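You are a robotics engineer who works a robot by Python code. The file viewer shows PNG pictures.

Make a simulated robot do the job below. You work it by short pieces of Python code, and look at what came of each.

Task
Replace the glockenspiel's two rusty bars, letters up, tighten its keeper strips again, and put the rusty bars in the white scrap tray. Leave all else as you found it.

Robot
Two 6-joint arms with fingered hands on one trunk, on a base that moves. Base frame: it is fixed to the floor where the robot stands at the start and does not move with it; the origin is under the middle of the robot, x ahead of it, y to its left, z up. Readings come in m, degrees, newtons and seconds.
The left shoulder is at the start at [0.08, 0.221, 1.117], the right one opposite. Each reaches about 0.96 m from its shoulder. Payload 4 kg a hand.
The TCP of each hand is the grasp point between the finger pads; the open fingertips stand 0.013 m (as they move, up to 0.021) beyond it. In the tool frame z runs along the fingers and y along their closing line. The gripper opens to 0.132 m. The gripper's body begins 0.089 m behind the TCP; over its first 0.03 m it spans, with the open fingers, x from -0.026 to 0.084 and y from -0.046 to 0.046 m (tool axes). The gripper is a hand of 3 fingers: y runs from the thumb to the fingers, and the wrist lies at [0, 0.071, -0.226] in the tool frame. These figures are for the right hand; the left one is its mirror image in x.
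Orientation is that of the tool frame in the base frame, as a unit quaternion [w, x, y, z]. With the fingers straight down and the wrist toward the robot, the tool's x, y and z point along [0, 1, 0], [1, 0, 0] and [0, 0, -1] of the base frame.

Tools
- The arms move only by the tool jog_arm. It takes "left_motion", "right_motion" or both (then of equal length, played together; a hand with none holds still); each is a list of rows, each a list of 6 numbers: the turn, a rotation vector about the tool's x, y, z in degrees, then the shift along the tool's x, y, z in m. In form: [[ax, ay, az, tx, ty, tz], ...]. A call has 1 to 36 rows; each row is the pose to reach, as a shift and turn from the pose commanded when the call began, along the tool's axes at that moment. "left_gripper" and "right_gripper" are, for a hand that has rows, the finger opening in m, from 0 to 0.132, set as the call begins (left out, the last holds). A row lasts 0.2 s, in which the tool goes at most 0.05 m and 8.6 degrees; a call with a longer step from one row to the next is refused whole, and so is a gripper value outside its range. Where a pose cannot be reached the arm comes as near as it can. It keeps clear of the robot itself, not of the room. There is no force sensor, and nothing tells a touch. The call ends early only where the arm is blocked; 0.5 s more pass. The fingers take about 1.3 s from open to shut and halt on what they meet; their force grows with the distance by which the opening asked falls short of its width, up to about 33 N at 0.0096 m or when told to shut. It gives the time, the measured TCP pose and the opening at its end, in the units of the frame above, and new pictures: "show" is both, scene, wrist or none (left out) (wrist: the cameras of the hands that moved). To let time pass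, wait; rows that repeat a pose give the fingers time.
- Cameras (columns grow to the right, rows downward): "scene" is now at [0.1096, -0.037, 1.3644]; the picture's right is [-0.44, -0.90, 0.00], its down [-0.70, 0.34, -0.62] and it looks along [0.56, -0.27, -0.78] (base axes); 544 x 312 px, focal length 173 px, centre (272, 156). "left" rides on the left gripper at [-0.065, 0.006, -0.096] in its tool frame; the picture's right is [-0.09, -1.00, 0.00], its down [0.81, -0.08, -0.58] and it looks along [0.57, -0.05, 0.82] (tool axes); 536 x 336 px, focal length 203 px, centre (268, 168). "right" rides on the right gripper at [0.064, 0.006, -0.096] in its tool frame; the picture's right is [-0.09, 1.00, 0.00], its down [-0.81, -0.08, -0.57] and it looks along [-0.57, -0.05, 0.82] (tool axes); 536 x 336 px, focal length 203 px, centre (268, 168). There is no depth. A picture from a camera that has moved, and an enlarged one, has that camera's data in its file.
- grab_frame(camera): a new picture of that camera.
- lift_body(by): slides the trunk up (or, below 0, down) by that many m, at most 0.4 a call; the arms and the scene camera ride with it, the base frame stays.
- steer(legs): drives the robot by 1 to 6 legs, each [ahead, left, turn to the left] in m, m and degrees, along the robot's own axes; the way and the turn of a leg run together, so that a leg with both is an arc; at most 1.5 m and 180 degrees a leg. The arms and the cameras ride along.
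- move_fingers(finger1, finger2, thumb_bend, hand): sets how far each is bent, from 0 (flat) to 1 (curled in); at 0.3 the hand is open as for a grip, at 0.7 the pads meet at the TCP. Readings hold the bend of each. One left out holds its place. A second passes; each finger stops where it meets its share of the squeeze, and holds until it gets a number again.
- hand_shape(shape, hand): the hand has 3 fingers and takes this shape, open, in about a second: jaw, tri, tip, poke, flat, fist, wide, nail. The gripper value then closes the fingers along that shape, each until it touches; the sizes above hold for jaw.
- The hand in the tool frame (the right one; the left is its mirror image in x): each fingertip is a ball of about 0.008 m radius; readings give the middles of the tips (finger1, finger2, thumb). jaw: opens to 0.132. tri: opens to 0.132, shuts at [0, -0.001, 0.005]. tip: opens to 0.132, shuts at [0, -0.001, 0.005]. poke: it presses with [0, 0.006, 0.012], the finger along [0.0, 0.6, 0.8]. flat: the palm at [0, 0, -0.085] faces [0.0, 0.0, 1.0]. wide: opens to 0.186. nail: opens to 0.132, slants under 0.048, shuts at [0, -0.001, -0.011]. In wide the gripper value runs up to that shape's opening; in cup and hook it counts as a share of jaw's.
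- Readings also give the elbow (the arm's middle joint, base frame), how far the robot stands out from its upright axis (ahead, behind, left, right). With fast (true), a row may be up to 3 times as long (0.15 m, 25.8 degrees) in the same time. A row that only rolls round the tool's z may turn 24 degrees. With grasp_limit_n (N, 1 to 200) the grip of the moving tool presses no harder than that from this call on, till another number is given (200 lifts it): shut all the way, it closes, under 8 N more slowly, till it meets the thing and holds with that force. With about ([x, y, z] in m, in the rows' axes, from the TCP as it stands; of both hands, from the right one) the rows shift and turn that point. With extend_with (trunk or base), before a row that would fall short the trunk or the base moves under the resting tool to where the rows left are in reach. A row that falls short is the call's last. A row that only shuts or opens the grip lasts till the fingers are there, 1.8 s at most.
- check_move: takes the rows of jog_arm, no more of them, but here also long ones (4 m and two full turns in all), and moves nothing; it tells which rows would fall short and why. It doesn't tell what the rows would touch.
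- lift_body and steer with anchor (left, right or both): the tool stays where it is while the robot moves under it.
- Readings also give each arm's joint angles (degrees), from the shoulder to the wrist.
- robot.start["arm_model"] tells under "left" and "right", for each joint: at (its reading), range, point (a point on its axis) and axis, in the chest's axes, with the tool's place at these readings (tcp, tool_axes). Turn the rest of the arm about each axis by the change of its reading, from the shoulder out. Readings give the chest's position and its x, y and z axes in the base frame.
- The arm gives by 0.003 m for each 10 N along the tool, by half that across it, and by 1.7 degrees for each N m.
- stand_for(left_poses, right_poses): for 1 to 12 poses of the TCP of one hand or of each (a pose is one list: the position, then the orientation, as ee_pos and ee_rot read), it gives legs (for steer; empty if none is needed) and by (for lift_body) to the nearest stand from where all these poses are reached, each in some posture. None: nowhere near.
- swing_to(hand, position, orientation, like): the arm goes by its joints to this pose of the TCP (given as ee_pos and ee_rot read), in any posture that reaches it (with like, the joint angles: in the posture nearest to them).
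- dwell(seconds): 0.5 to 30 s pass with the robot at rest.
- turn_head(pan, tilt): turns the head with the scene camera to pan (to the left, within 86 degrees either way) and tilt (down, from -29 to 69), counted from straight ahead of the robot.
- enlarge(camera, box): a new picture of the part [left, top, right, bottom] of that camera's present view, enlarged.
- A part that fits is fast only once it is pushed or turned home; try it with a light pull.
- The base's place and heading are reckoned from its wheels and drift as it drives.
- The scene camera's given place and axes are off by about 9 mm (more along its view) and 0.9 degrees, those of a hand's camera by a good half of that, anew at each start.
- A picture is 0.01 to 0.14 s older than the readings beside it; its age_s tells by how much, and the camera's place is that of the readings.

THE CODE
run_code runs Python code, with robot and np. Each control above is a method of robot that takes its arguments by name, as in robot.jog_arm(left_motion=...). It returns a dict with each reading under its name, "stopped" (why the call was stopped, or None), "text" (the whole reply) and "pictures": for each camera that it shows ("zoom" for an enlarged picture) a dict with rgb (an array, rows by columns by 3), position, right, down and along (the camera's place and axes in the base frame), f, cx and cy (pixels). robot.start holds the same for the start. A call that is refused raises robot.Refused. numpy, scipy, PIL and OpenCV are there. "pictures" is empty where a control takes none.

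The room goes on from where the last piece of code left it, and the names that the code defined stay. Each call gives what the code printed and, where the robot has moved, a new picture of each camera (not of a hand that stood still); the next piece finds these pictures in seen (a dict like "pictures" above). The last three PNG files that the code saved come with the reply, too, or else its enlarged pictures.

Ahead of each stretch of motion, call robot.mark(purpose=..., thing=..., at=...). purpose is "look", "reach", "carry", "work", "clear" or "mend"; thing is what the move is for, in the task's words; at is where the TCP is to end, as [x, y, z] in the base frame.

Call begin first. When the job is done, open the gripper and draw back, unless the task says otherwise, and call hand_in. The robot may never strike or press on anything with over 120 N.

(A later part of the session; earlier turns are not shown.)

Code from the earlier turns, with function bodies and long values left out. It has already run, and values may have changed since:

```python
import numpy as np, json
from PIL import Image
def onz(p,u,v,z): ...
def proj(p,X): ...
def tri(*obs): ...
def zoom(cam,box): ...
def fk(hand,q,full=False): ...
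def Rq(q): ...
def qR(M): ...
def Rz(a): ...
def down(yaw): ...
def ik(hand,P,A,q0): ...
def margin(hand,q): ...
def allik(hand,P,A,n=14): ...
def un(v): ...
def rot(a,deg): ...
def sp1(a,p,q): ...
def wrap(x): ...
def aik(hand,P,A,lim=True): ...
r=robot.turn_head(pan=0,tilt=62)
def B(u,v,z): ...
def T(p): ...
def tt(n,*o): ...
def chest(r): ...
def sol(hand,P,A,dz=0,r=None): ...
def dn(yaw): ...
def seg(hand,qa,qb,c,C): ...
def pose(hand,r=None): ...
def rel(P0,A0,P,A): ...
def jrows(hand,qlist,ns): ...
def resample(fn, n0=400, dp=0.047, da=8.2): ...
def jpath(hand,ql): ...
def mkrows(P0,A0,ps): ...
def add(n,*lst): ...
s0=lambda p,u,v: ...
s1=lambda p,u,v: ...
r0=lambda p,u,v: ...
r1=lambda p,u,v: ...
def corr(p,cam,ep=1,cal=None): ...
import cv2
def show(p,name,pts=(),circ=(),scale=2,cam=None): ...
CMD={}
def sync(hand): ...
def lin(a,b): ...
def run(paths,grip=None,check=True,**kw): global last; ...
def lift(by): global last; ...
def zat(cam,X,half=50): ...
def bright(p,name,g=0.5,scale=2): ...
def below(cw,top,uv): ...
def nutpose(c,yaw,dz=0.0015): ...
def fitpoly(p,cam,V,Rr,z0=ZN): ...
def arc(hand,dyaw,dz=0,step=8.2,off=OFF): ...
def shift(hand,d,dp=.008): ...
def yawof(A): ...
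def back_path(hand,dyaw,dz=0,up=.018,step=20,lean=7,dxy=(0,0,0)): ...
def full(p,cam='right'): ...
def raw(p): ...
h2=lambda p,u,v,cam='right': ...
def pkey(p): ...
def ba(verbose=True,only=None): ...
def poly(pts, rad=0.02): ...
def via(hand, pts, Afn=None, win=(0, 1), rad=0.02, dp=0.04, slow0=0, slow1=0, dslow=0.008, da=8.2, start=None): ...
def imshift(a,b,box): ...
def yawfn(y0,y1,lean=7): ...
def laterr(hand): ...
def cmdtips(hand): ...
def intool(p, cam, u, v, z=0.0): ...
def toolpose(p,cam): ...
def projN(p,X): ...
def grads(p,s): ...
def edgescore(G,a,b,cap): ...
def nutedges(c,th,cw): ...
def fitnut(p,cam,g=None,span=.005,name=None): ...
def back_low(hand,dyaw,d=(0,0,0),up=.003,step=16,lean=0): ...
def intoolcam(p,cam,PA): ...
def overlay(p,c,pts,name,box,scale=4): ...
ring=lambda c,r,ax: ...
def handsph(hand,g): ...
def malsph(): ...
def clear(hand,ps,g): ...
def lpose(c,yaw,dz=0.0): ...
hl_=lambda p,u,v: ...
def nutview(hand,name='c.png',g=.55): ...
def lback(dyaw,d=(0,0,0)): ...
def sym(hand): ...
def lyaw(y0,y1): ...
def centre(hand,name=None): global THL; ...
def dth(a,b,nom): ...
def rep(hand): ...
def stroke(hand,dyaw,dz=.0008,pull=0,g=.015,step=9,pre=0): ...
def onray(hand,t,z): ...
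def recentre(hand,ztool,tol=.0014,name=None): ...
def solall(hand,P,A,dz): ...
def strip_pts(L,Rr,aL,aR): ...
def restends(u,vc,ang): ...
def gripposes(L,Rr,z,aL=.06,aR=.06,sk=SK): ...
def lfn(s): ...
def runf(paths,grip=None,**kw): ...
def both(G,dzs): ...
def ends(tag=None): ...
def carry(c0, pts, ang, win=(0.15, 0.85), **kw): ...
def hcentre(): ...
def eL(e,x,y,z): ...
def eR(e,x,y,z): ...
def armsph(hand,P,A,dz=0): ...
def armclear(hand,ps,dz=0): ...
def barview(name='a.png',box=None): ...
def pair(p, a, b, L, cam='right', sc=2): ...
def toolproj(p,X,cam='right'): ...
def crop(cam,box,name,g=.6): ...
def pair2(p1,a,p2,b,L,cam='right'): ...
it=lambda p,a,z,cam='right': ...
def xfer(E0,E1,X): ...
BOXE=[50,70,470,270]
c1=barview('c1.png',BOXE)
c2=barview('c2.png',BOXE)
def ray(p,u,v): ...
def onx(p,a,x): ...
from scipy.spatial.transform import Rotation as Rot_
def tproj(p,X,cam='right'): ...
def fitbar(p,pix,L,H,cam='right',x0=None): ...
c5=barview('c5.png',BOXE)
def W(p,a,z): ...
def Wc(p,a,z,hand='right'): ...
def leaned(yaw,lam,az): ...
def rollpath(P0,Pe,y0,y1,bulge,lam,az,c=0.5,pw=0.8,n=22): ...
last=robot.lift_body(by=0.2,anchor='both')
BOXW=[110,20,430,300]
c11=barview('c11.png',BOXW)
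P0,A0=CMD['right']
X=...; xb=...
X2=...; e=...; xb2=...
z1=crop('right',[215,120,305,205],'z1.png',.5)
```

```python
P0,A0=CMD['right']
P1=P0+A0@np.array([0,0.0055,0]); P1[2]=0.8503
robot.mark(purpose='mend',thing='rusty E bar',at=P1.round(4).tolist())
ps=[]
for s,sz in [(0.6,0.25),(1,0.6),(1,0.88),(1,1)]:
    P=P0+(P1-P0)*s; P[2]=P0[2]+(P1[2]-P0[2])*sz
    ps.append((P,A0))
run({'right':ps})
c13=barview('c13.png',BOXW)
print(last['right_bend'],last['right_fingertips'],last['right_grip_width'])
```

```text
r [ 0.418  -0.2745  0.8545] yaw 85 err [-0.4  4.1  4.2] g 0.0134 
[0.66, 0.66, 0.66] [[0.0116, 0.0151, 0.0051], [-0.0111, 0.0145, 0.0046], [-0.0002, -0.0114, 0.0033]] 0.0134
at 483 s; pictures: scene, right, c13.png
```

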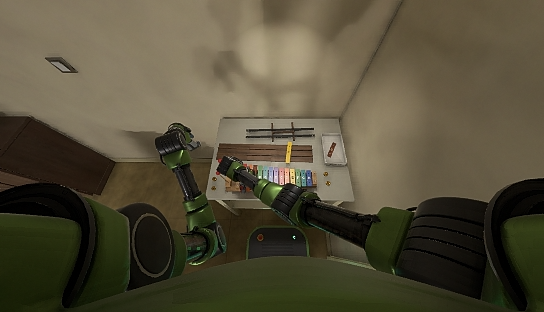

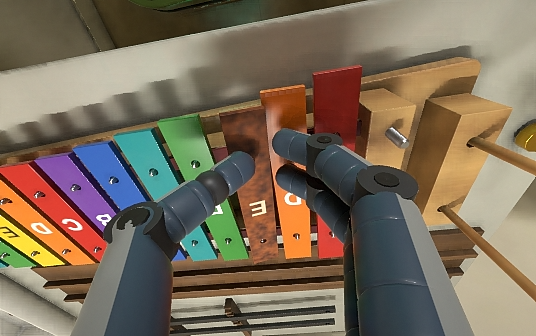

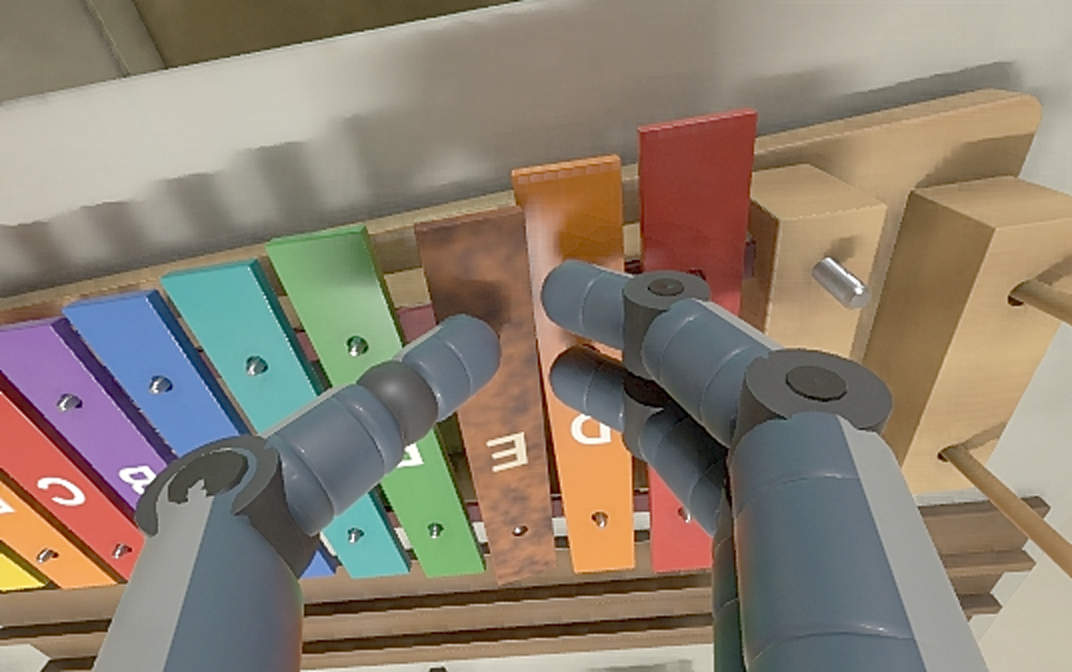

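```python
P0,A0=CMD['right']
run({'right':[(P0+[0,0,d],A0) for d in (0.006,0.013,0.0185)]})
c14=barview('c14.png',BOXW)
print(last['right_bend'],last['right_fingertips'],last['right_grip_width'])
```

```text
r [ 0.4182 -0.2778  0.8697] yaw 85 err [-0.1  0.7  0.9] g 0.0141 
[0.66, 0.66, 0.66] [[0.0116, 0.0151, 0.0051], [-0.0111, 0.0145, 0.0046], [-0.0003, -0.017, 0.0056]] 0.0141
at 484 s; pictures: scene, right, c14.png
```

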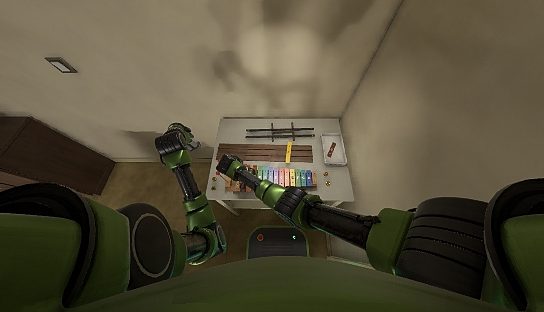

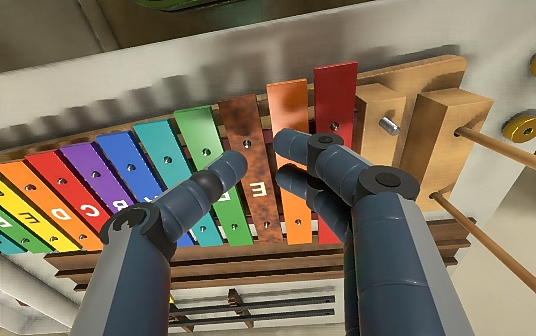

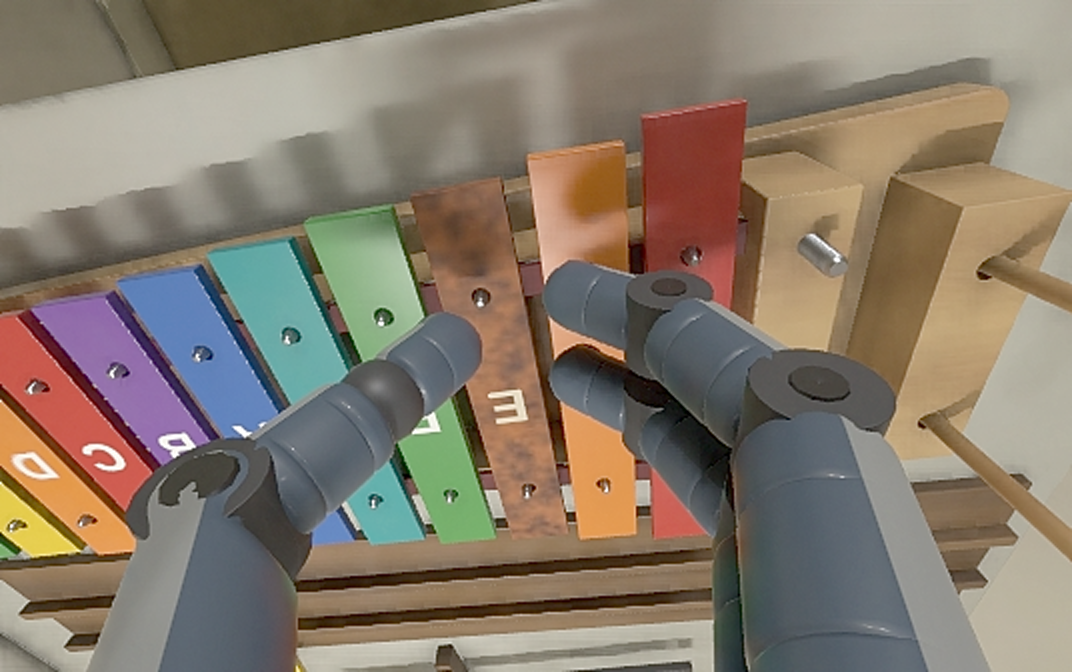

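```python
for dz in (0,-0.1,-0.2):
    for y in (156,160,164,168,172):
        s=sol('right',B(0.665,-0.779,0.80),dn(y),dz); print(dz,y,s[0].round(0) if len(s) else None)
    s=sol('right',B(0.641,-0.496,0.80),dn(171),dz); print(dz,'rack',s[0].round(0) if len(s) else None)
def cropold(p,box,name,s=5,g=.6):
    im=(255*(p['rgb'][box[1]//2:box[3]//2,box[0]//2:box[2]//2]/255.)**g).astype(np.uint8)
    return cv2.resize(im,None,fx=s,fy=s,interpolation=cv2.INTER_CUBIC)
Image.fromarray(np.vstack([np.hstack([cropold(c,(0,300,400,560),'',3),cropold(c,(700,200,1072,460),'',3)]) for c in (c1,c2,c5)])).save('a.png')
```

```text
0 156 [  12.   30.    0.   33.  -17.  -25. -155.]
0 160 [  13.   30.    0.   33.  -11.  -24. -165.]
0 164 None
0 168 None
0 172 [ 15.  30.   0.  33.  11. -24. 165.]
0 rack [ -18.   25.    0.   42.  -31.  -35. -132.]
-0.1 156 [  12.   21.    0.   66.  -10.  -48. -165.]
-0.1 160 [  13.   21.    0.   66.   -6.  -48. -171.]
-0.1 164 None
-0.1 168 None
-0.1 172 [ 15.  21.   0.  66.   6. -48. 171.]
-0.1 rack [ -18.   18.    0.   70.  -21.  -54. -146.]
-0.2 156 [  12.   21.    0.   83.   -8.  -65. -168.]
-0.2 160 None
-0.2 164 None
-0.2 168 None
-0.2 172 None
-0.2 rack [ -18.   19.    0.   87.  -18.  -70. -152.]
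at 484 s; pictures: a.png
```

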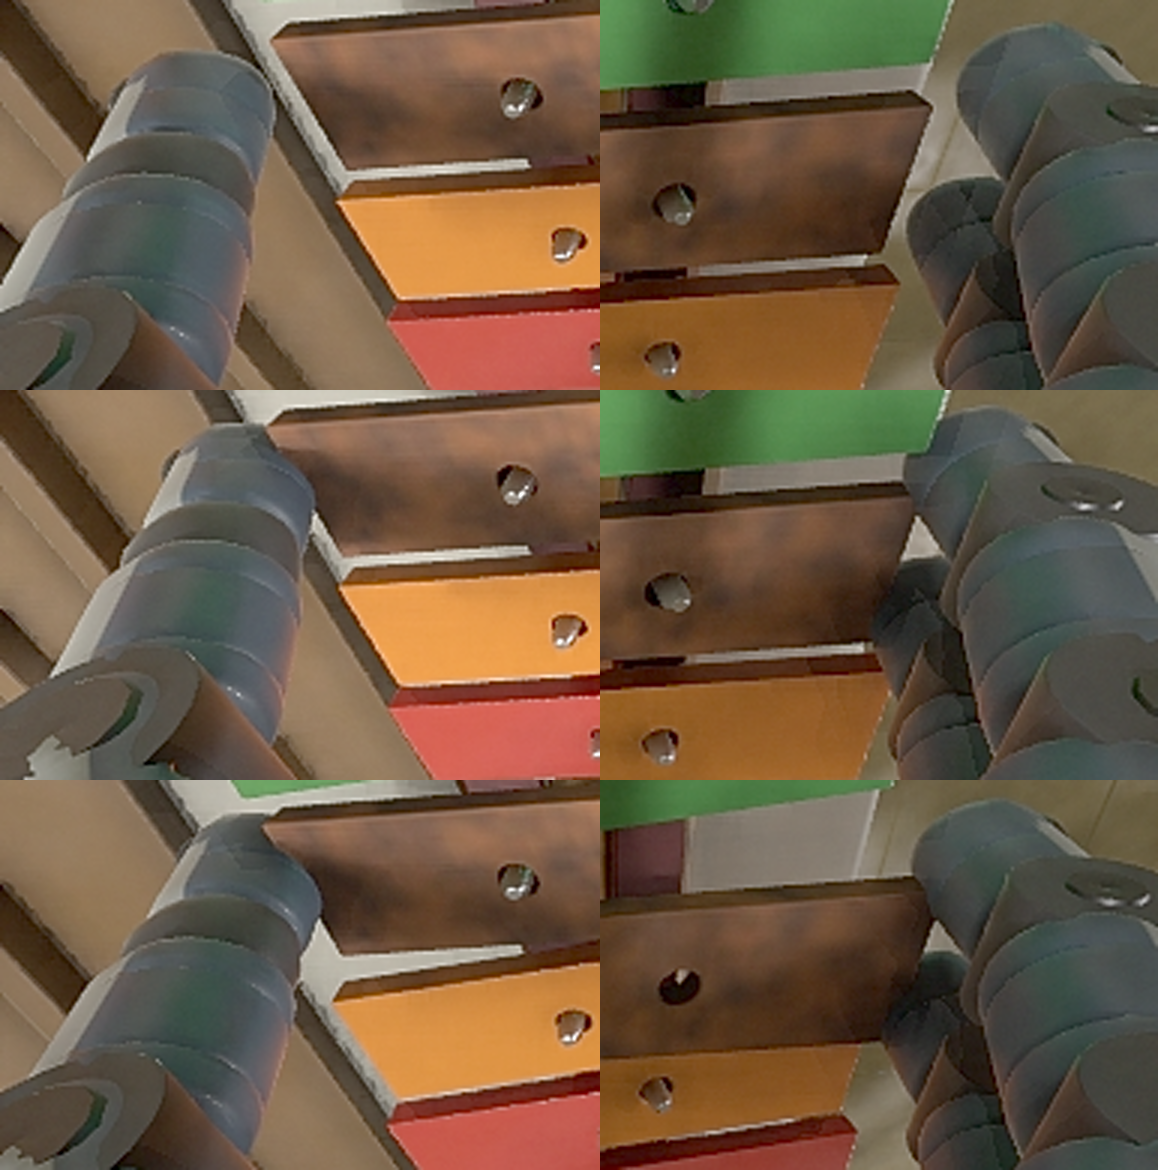

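```python
def tilted(yaw,tx): return dn(yaw)@Rot_.from_rotvec([np.radians(tx),0,0]).as_matrix()
TX=2.4
AE=tilted(178.8,TX)
print(AE@np.array([0,0.0885,-0.004]),AE@np.array([0,-0.0765,0.003]))
Pe=B(0.4656+0.006+0.002,-0.2935,0.856)
robot.mark(purpose='mend',thing='rusty E bar',at=B(0.4716,-0.2935,0.830).round(4).tolist())
P0,A0=CMD['right']
ps=resample(lambda s:(P0+(Pe-P0)*s+np.array([0,0,0.004*np.sin(np.pi*s)]),tilted(84.9+(178.8-84.9)*s,TX*s)))
run({'right':ps})
last=robot.lift_body(by=-0.2,anchor='both'); print(last['stopped'],last['chest position'],last['right_joint angles'])
last=robot.move_fingers(finger1=0.04,finger2=0.04,thumb_bend=0.3,hand='right')
print(last['right_bend'],last['right_fingertips'],last['right_grip_width'],last['right_shape']); rep('right')
c15=barview('c15.png',BOXE)
```

```text
[-0.0875 -0.0136  0.0003] [0.0757 0.0117 0.0002]
r [ 0.4751 -0.2921  0.8568] yaw 179 err [1.5 1.4 0.8] g 0.0141 
None [0.0962, -0.4067, 1.3174] [-50.3, 14.5, 0.0, 101.7, -31.9, -86.9, -135.3]
[0.17, 0.16, 0.26] [[0.0112, 0.0875, -0.0034], [-0.0123, 0.0887, -0.0034], [0.0003, -0.0746, 0.0033]] 0.1486 fingers
r [ 0.4744 -0.291   0.8564] yaw 179 err [0.8 2.5 0.4] g 0.1486
at 492 s; pictures: scene, right, c15.png
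```

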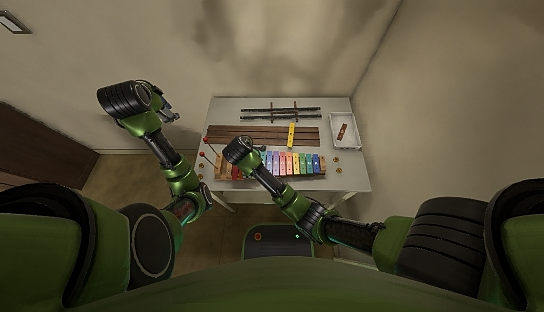

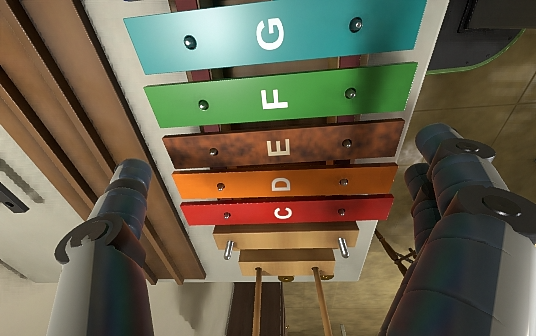

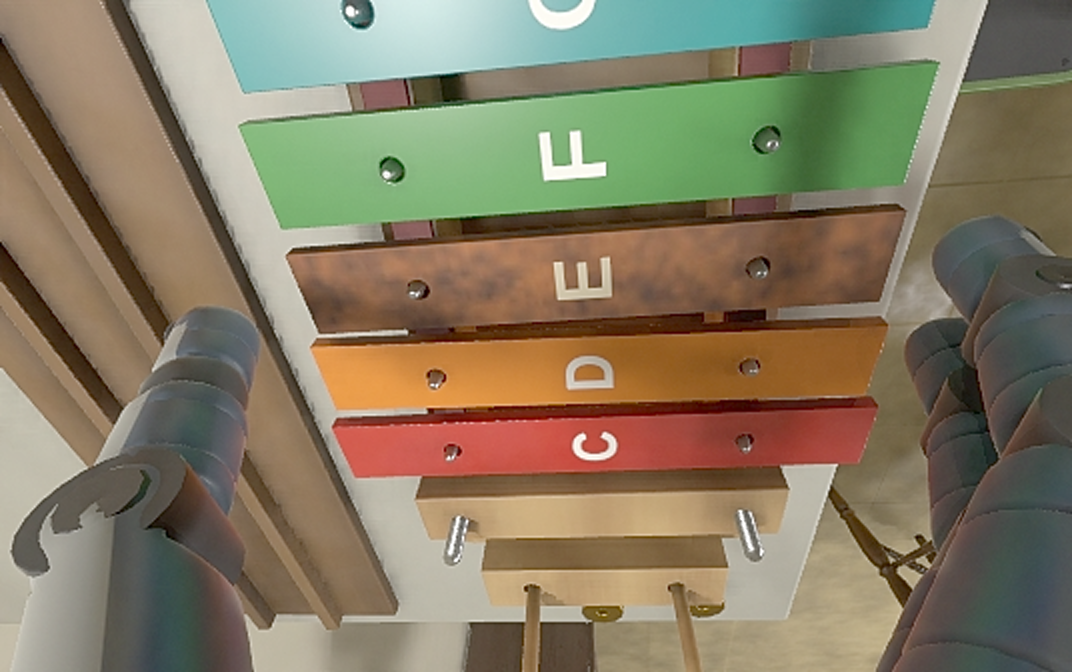

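```python
r=robot.grab_frame(camera='right'); print(r['right_bend'],r['right_fingertips'],r['right_grip_width'],r['time'])
xb,e,X=fitbar(c15,[(286,257),(320,333),(906,211),(879,300),(418,289),(758,267)],0.149,0.0866,x0=np.array([0,0.008,.022,-2.4,0,0.])); print(xb,e); print(X)
P0,A0=CMD['right']; print([T(P0+A0@x) for x in X])
```

```text
Traceback (most recent call last):
  File "code169", line 1, in <module>
    r=robot.grab_frame(camera='right'); print(r['right_bend'],r['right_fingertips'],r['right_grip_width'],r['time'])
                                              ~^^^^^^^^^^^^^^
KeyError: 'right_bend'
at 492 s; pictures: none, as the robot has not moved
```

```python
print(r.keys(), r['text'][:300])
c16=barview('c16.png',BOXE)
xb,e,X=fitbar(c15,[(286,257),(320,333),(906,211),(879,300),(418,289),(758,267)],0.149,0.0866,x0=np.array([0,0.008,.022,-2.4,0,0.])); print(xb,e); print(X)
P0,A0=CMD['right']; print([T(P0+A0@x) for x in X])
```

```text
dict_keys(['stopped', 'text', 'taken', 'pictures']) taken
[ 0.0004  0.0098  0.023  -2.4574  1.8023 -0.5676] 1.0570612956770447
[[ 0.012  -0.0648  0.0259]
 [-0.0125 -0.0645  0.0266]
 [ 0.0133  0.0841  0.0194]
 [-0.0112  0.0843  0.0202]
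 [ 0.     -0.0335  0.0249]
 [ 0.0008  0.053   0.0212]]
[array([ 0.5391, -0.3068,  0.8329]), array([ 0.5394, -0.2824,  0.8321]), array([ 0.3901, -0.3051,  0.8331]), array([ 0.3904, -0.2806,  0.8323]), array([ 0.5081, -0.2942,  0.8325]), array([ 0.4215, -0.2932,  0.8326])]
at 492 s; pictures: c16.png
```

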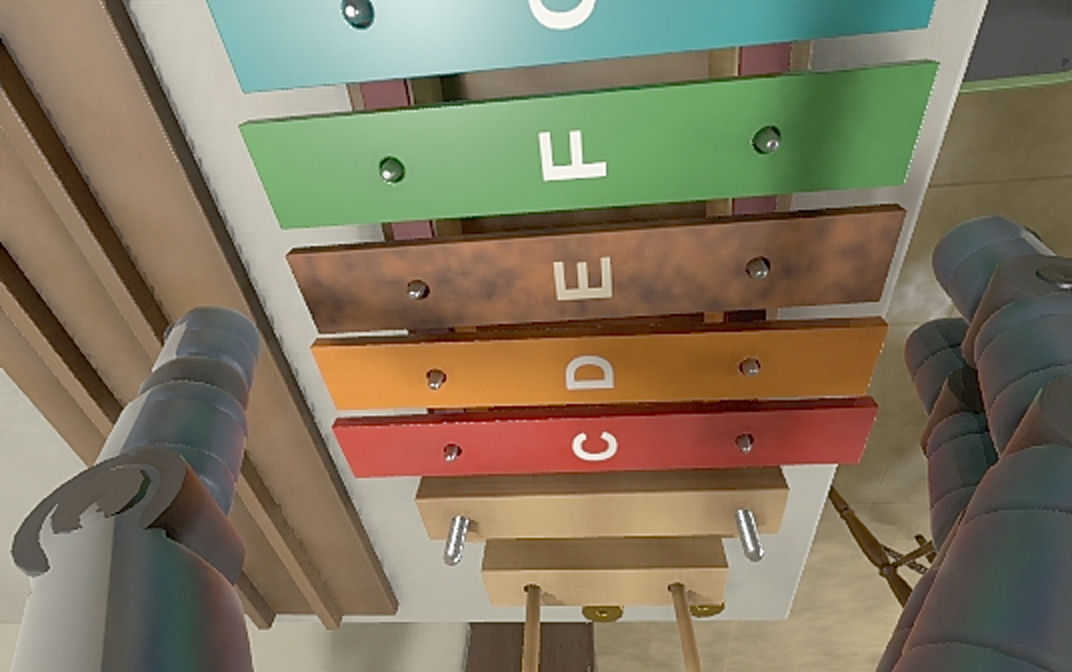

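```python
last=robot.move_fingers(finger1=0.06,finger2=0.06,hand='right')
print(last['right_bend'],last['right_fingertips'],last['right_grip_width'],last['right_shape'],last['time'])
```

```text
[0.06, 0.07, 0.25] [[0.0123, 0.0975, -0.0093], [-0.0119, 0.0981, -0.0091], [-0.0002, -0.0742, 0.0052]] 0.1587 fingers 492.9
at 493 s; pictures: scene, right
```

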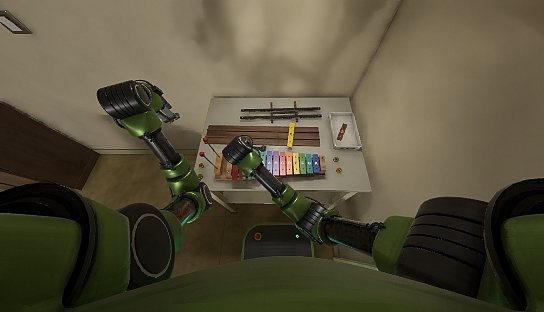

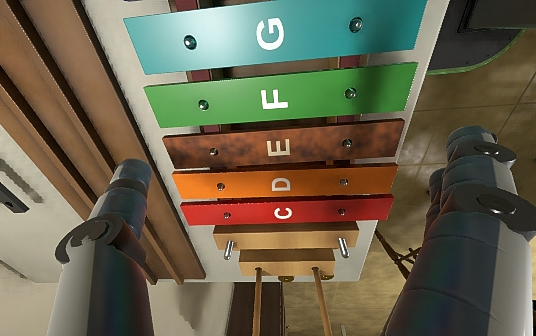

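```python
P0,A0=CMD['right']; t0=T(P0)
P1=B(t0[0]+0.0012,t0[1]-0.0019,0.8303)
ps=[]
for s,sz in [(0.8,0.35),(1,0.7),(1,0.92),(1,1)]:
    P=P0+(P1-P0)*s; P[2]=P0[2]+(P1[2]-P0[2])*sz
    ps.append((P,tilted(179.0,TX)))
run({'right':ps},grasp_limit_n=11)
print(last['right_bend'],last['right_fingertips'],last['right_grip_width'],last['right_shape'])
c17=barview('c17.png',BOXE)
def holes2(name,c1_,c2_,w=22):
    a=zoom('right',[c1_[0]-w,c1_[1]-w*0.627,c1_[0]+w,c1_[1]+w*0.627]); b=zoom('right',[c2_[0]-w,c2_[1]-w*0.627,c2_[0]+w,c2_[1]+w*0.627])
    im=np.hstack([a['rgb'],b['rgb']]); Image.fromarray((255*(im/255.)**.6).astype(np.uint8)).save(name); return a,b
P0,A0=CMD['right']
HP=[proj(corr(robot.grab_frame(camera='right')['pictures']['right'],'right'),B(*x[:2],0.8335)) for x in [(0.5081,-0.2942),(0.4215,-0.2932)]]
print(HP)
```

```text
r [ 0.4754 -0.295   0.8309] yaw 179 err [0.6 0.4 0.6] g 0.1587 
[0.06, 0.04, 0.25] [[0.0123, 0.0975, -0.0093], [-0.0123, 0.0992, -0.0087], [-0.0002, -0.0742, 0.0052]] 0.1587 fingers
[array([202.081 , 174.9896]), array([362.569 , 165.6355])]
at 494 s; pictures: scene, right, c17.png
```

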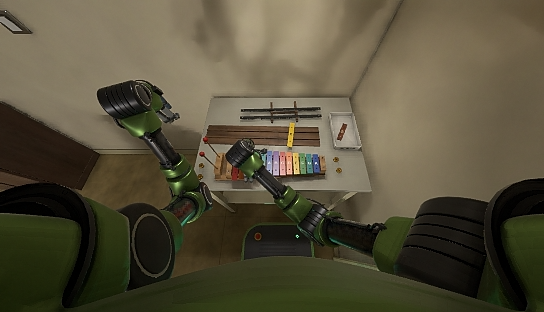

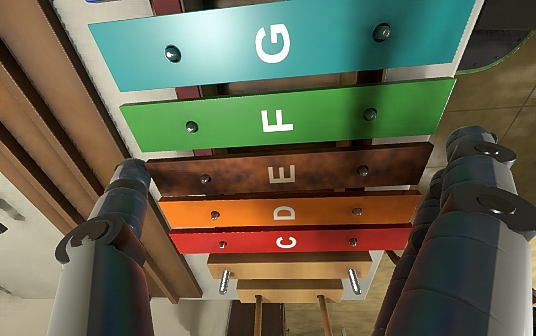

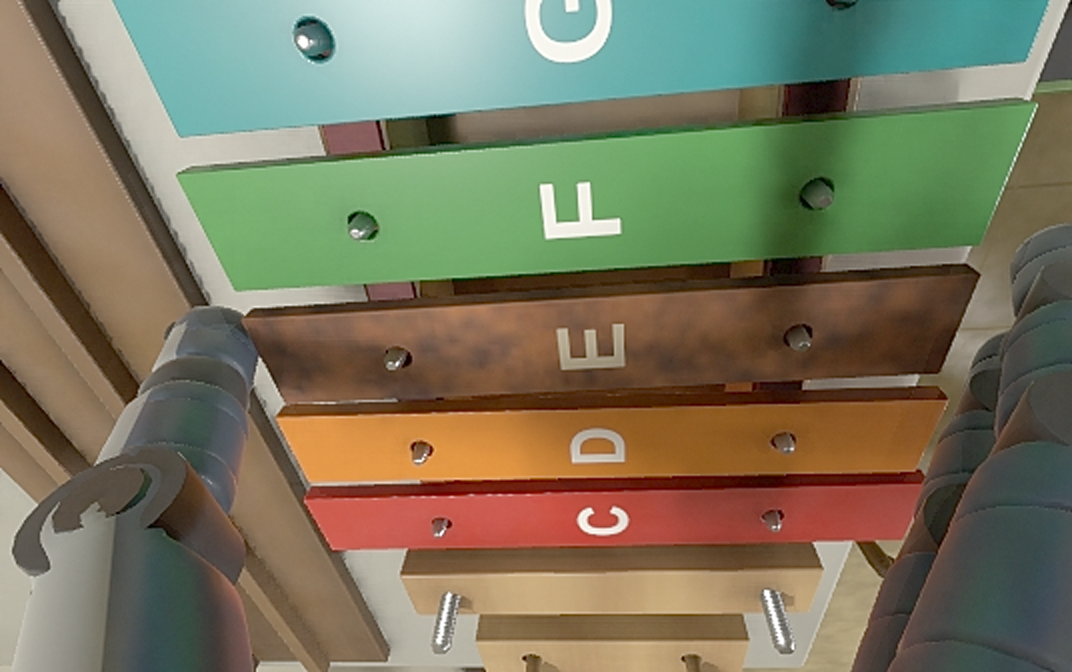

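```python
xb,e,X=fitbar(c17,[(242,318),(284,402),(980,273),(940,372),(398,357.5),(798,337)],0.149,0.0866,x0=np.array([0,0.008,.0,-2.4,0,0.])); print(xb,e); print(X)
print(pair2(c17,(398,357.5),c17,(798,337),.0866))
h0=holes2('h0.png',(206,179),(363,171))
```

```text
[-0.0021  0.0103 -0.0028 -2.467  -0.2499 -0.4017] 1.9187770956133363
[[ 0.0096 -0.0642  0.0005]
 [-0.0149 -0.0641  0.0004]
 [ 0.0107  0.0846 -0.0059]
 [-0.0138  0.0848 -0.006 ]
 [-0.0024 -0.033  -0.0009]
 [-0.0018  0.0536 -0.0046]]
(array([-0.0016, -0.0321, -0.0025]), array([-0.0038,  0.0545, -0.0025]))
at 494 s; pictures: h0.png
```

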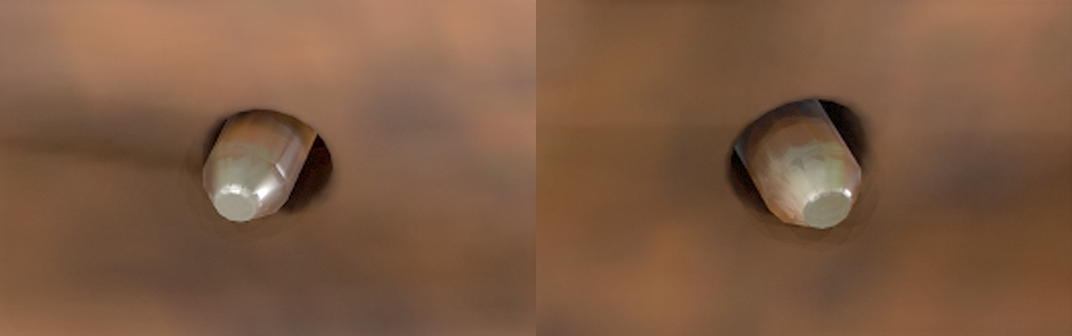

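```python
P0,A0=CMD['right']; t0=T(P0); TX=3.2
P1=B(t0[0]-0.0031,t0[1]+0.0003,t0[2]-0.0011)
run({'right':[(P1,tilted(179.0,TX))]})
last=robot.move_fingers(finger1=0.20,finger2=0.20,hand='right')
print(last['right_bend'],last['right_fingertips'],last['right_grip_width'],last['right_shape']); rep('right')
c18=barview('c18.png',BOXE)
h1=holes2('h1.png',(199,180),(359,172))
```

```text
r [ 0.4735 -0.294   0.8298] yaw 179 err [1.8 1.1 0.6] g 0.1596 
[0.2, 0.14, 0.31] [[0.0116, 0.0843, 0.001], [-0.0121, 0.0909, -0.0034], [0.0004, -0.0771, 0.0021]] 0.1468 fingers
r [ 0.4731 -0.2947  0.8299] yaw 179 err [1.4 0.4 0.7] g 0.1468
at 496 s; pictures: scene, right, c18.png, h1.png
```

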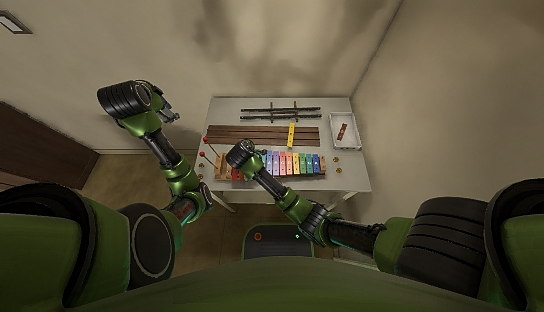

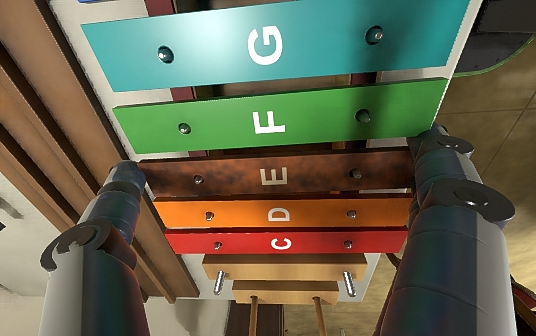

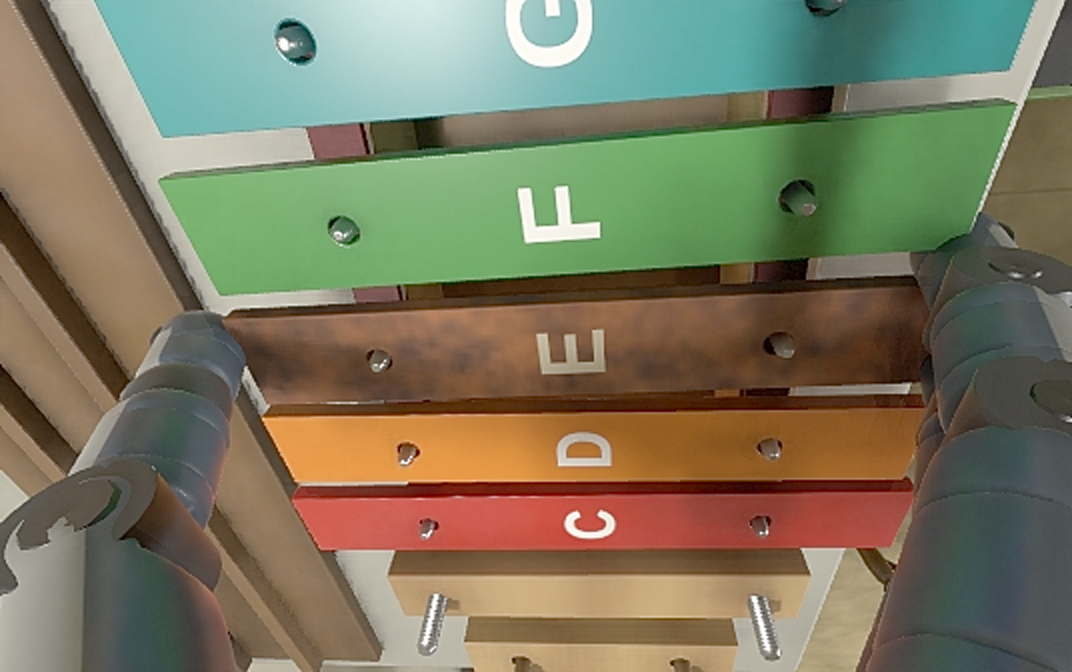

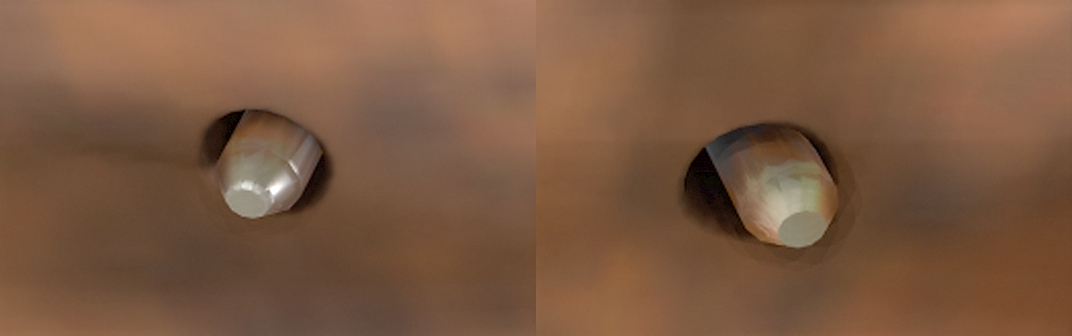

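```python
z1=crop('right',[370,105,490,225],'z1.png',.45)
p=crop('left',[0,110,80,190],'l2.png',.6)
xb,e,X=fitbar(c18,[(222,320),(265,404),None,(921,381),(378,360),(779,346)],0.149,0.0866,x0=np.array([0,0.008,.0,-2.4,0,0.])); print(xb,e); print(X)
p=crop('scene',[225,150,275,190],'t.png',.7)
```

```text
[-0.0025  0.0061 -0.0038 -2.7715  0.1189  0.1883] 2.5408574987708903
[[ 0.01   -0.0683 -0.0002]
 [-0.0145 -0.0684 -0.0001]
 [ 0.0095  0.0805 -0.0074]
 [-0.015   0.0805 -0.0073]
 [-0.0024 -0.0372 -0.0017]
 [-0.0027  0.0493 -0.0059]]
at 496 s; pictures: z1.png, l2.png, t.png
```

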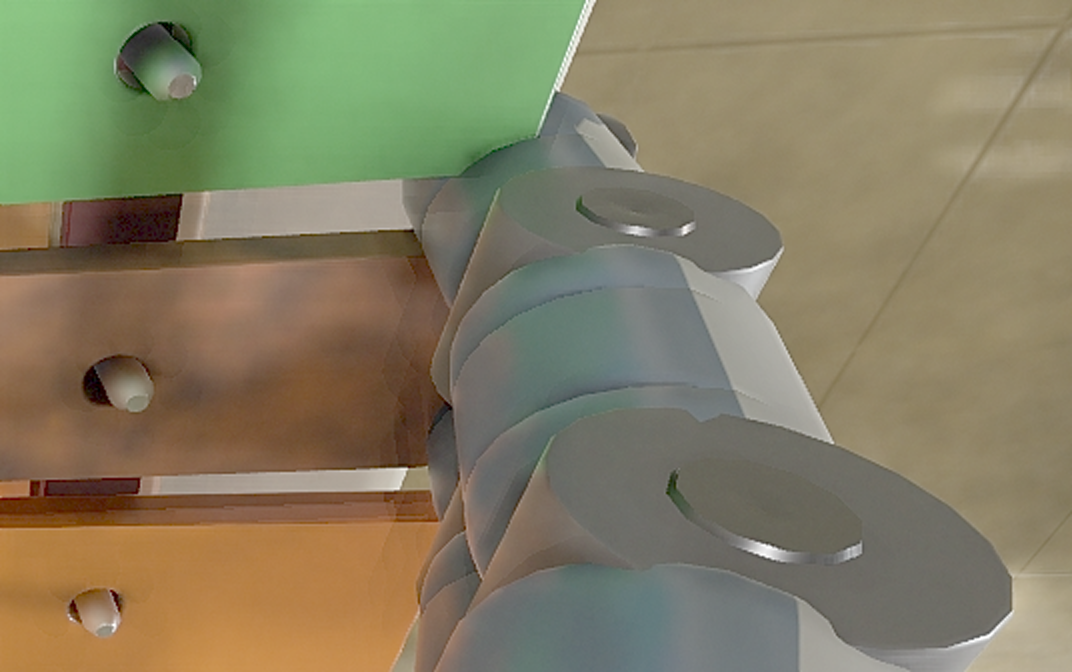

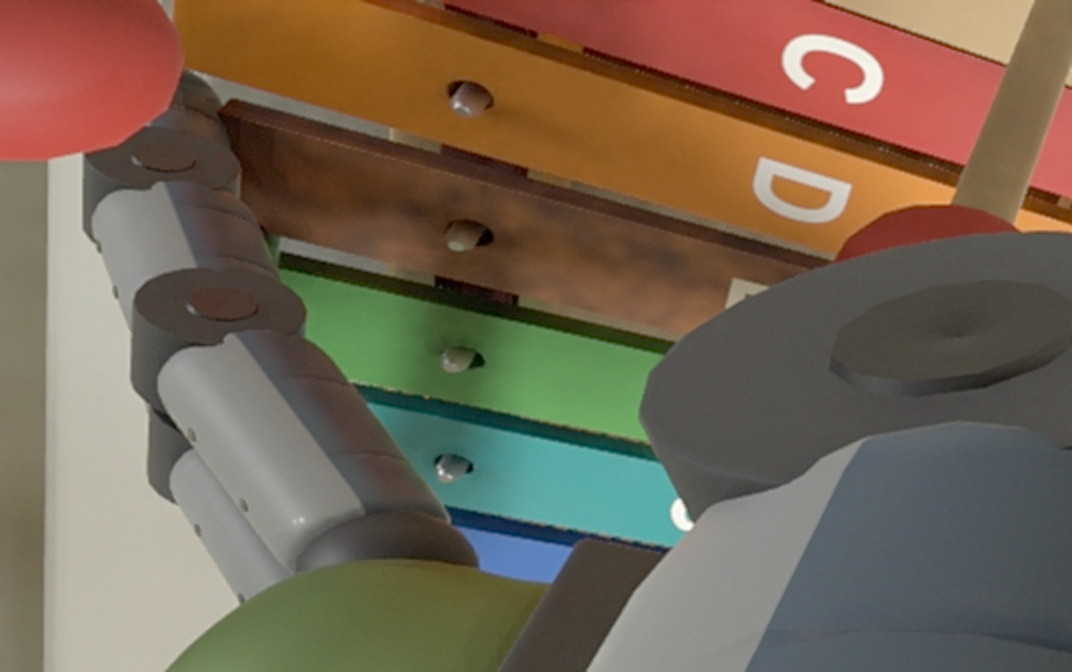

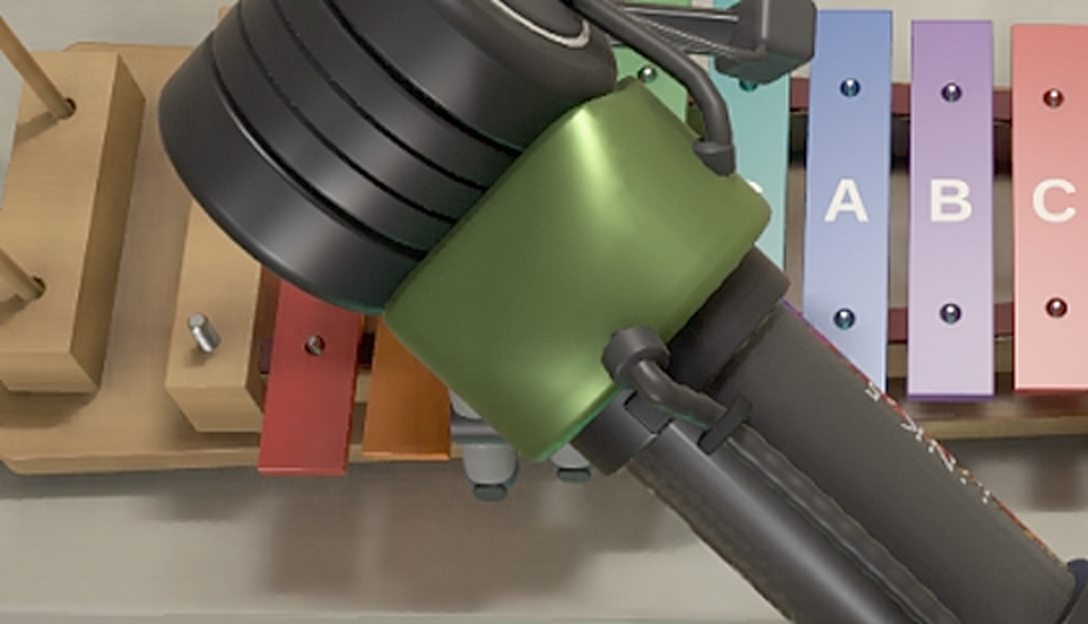

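```python
print('DIP',onx(z1,(634,207),0.0225),'PIP',onx(z1,(765,505),0.0235))
print('edge meets finger',it(z1,(425,258),-0.0073),it(z1,(415,231),-0.0023),'F corner',it(z1,(540,135),-0.0073),it(z1,(465,175),-0.0073))
im=(255*(z1['rgb']/255.)**.45).astype(np.uint8); im=cv2.resize(im,None,fx=2,fy=2,interpolation=cv2.INTER_CUBIC)
def drawball(im,p,X,r=0.008,cam='right',col=(255,255,0)):
    q=corr(p,cam); Pt,At=toolpose(p,cam); W=Pt+At@np.array(X); d=W-np.array(q['position']); d/=np.linalg.norm(d)
    ea=np.cross(d,[0,0,1]); ea/=np.linalg.norm(ea); eb=np.cross(d,ea)
    for a in np.linspace(0,2*np.pi,50):
        u=proj(q,W+r*(np.cos(a)*ea+np.sin(a)*eb)); cv2.circle(im,(int(2*u[0]+.5),int(2*u[1]+.5)),2,col,-1)
drawball(im,z1,(0.0116,0.0843,0.001)); drawball(im,z1,(-0.0121,0.0909,-0.0034))
for x in X[2:4]:
    u=tproj(z1,x); cv2.circle(im,(int(u[0]),int(u[1])),4,(255,0,0),-1)
Image.fromarray(im).save('a.png')
```

```text
DIP [ 0.0225  0.074  -0.0235] PIP [ 0.0235  0.0587 -0.0532]
edge meets finger [ 0.0093  0.0731 -0.0073] [ 0.0091  0.0751 -0.0023] F corner [ 0.0203  0.0789 -0.0073] [ 0.0171  0.074  -0.0073]
at 496 s; pictures: a.png
```

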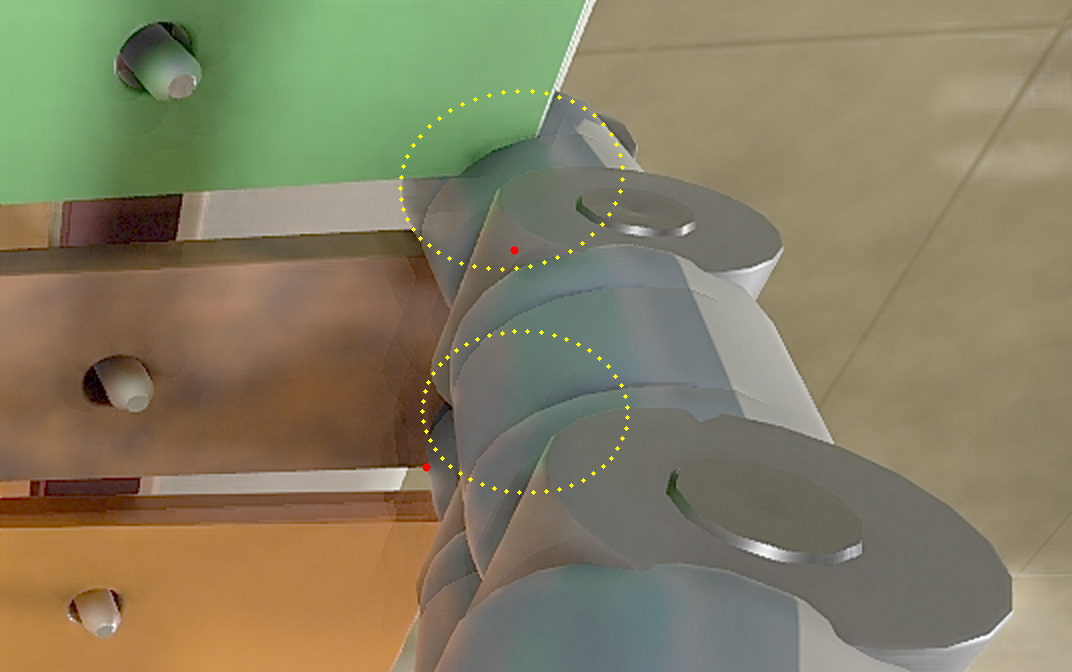

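```python
last=robot.move_fingers(finger1=0.09,finger2=0.09,hand='right')
P0,A0=CMD['right']
ps=[(P0+A0@np.array(d),A0) for d in [(-0.0003,-0.003,0),(-0.0019,-0.003,-0.0003),(-0.0019,0.0005,-0.0005)]]
run({'right':ps})
print(last['right_bend'],last['right_fingertips'],last['right_grip_width'])
c19=barview('c19.png',BOXE)
h2=holes2('h2.png',(199,177),(359,169))
```

```text
r [ 0.4713 -0.2921  0.8305] yaw 179 err [0.1 1.1 0.8] g 0.1539 
[0.12, 0.09, 0.31] [[0.0122, 0.0916, -0.003], [-0.0123, 0.0947, -0.0055], [0.0003, -0.0777, 0.0018]] 0.1539
at 499 s; pictures: scene, right, c19.png, h2.png
```

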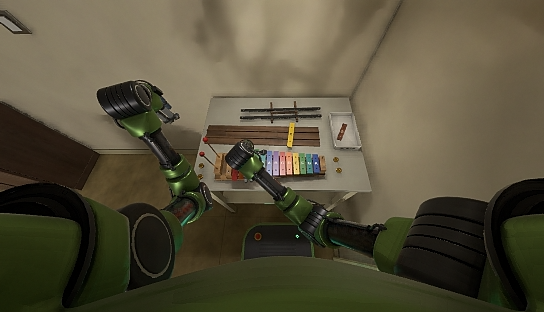

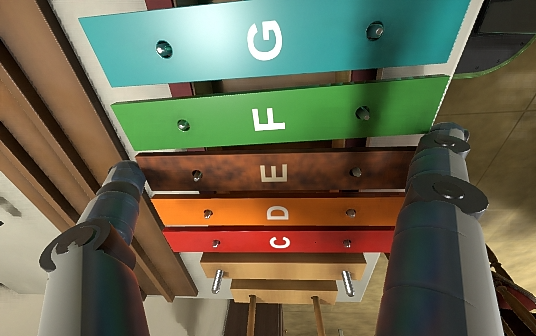

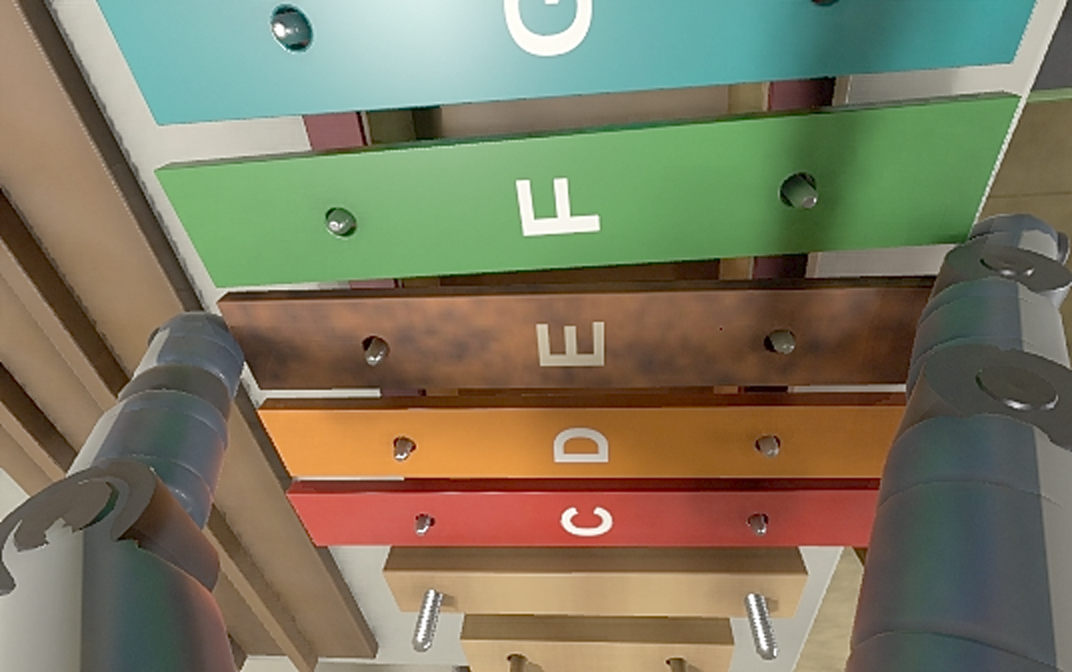

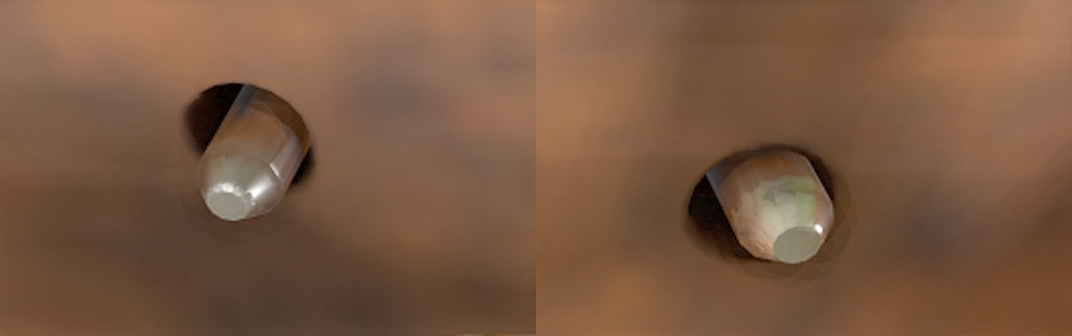

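```python
xb,e,X=fitbar(c19,[(218,302),(261,390),None,None,(375,348),(780,341)],0.149,0.0866,x0=np.array([0,0.008,.0,-3.0,0,0.])); print(xb,e); print(X)
z1=crop('right',[370,105,520,235],'z1.png',.45)
print('DIP',onx(c19,(1008,262),0.0225),'PIP',onx(c19,(1015,385),0.0235))
p=crop('left',[0,110,80,190],'l2.png',.6)
print(last['text'][-1500:])
```

```text
[-0.0008  0.0061 -0.0033 -3.2656 -0.5354  1.7619] 0.9692547407984762
[[ 0.0137 -0.0679  0.001 ]
 [-0.0108 -0.0686  0.0008]
 [ 0.0092  0.0808 -0.0075]
 [-0.0153  0.0801 -0.0077]
 [ 0.0005 -0.0371 -0.0009]
 [-0.0021  0.0493 -0.0058]]
DIP [ 0.0225  0.0737 -0.0226] PIP [ 0.0235  0.0548 -0.0504]
time: 498.6
left_ee_pos: [0.5573, 0.0683, 1.0828]
left_ee_rot: [-0.1, 0.892, -0.418, 0.143]
left_grip_width: 0.0269
left_shape: jaw
left_bend: [0.62, 0.63, 0.62]
left_fingertips: [[-0.0127, 0.0222, 0.0058], [0.0119, 0.02, 0.0048], [0.0, -0.0226, 0.0042]]
left_joint angles: [22.6, 20.7, 0.0, 134.4, 0.4, -96.7, -168.6]
left_elbow: [0.2773, -0.0881, 0.9788]
right_ee_pos: [0.5149, -0.2058, 0.8305]
right_ee_rot: [-0.021, 0.763, -0.646, 0.019]
right_grip_width: 0.1539
right_shape: fingers
right_bend: [0.12, 0.09, 0.31]
right_fingertips: [[0.0122, 0.0916, -0.003], [-0.0123, 0.0947, -0.0055], [0.0003, -0.0777, 0.0018]]
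right_joint angles: [-50.8, 12.6, 0.0, 99.4, -32.6, -82.7, -133.4]
right_elbow: [0.2701, -0.5079, 0.9587]
right joints allow a turn about the tool's z of: [50.0, -30.0]
trunk travel left (down, up): [-0.569, 0.271]
robot x, y, heading: [0.0946, -0.4102, 10.0]
stands out: [0.583, 0.29, 0.469, 0.32]
chest position: [0.0962, -0.4081, 1.3172]
chest axes: [[0.9853, 0.1711, -0.0022], [-0.1711, 0.9853, -0.0009], [0.002, 0.0013, 1.0]]
head pan, tilt: [-0.1, 62.1]
at 499 s; pictures: z1.png, l2.png
```

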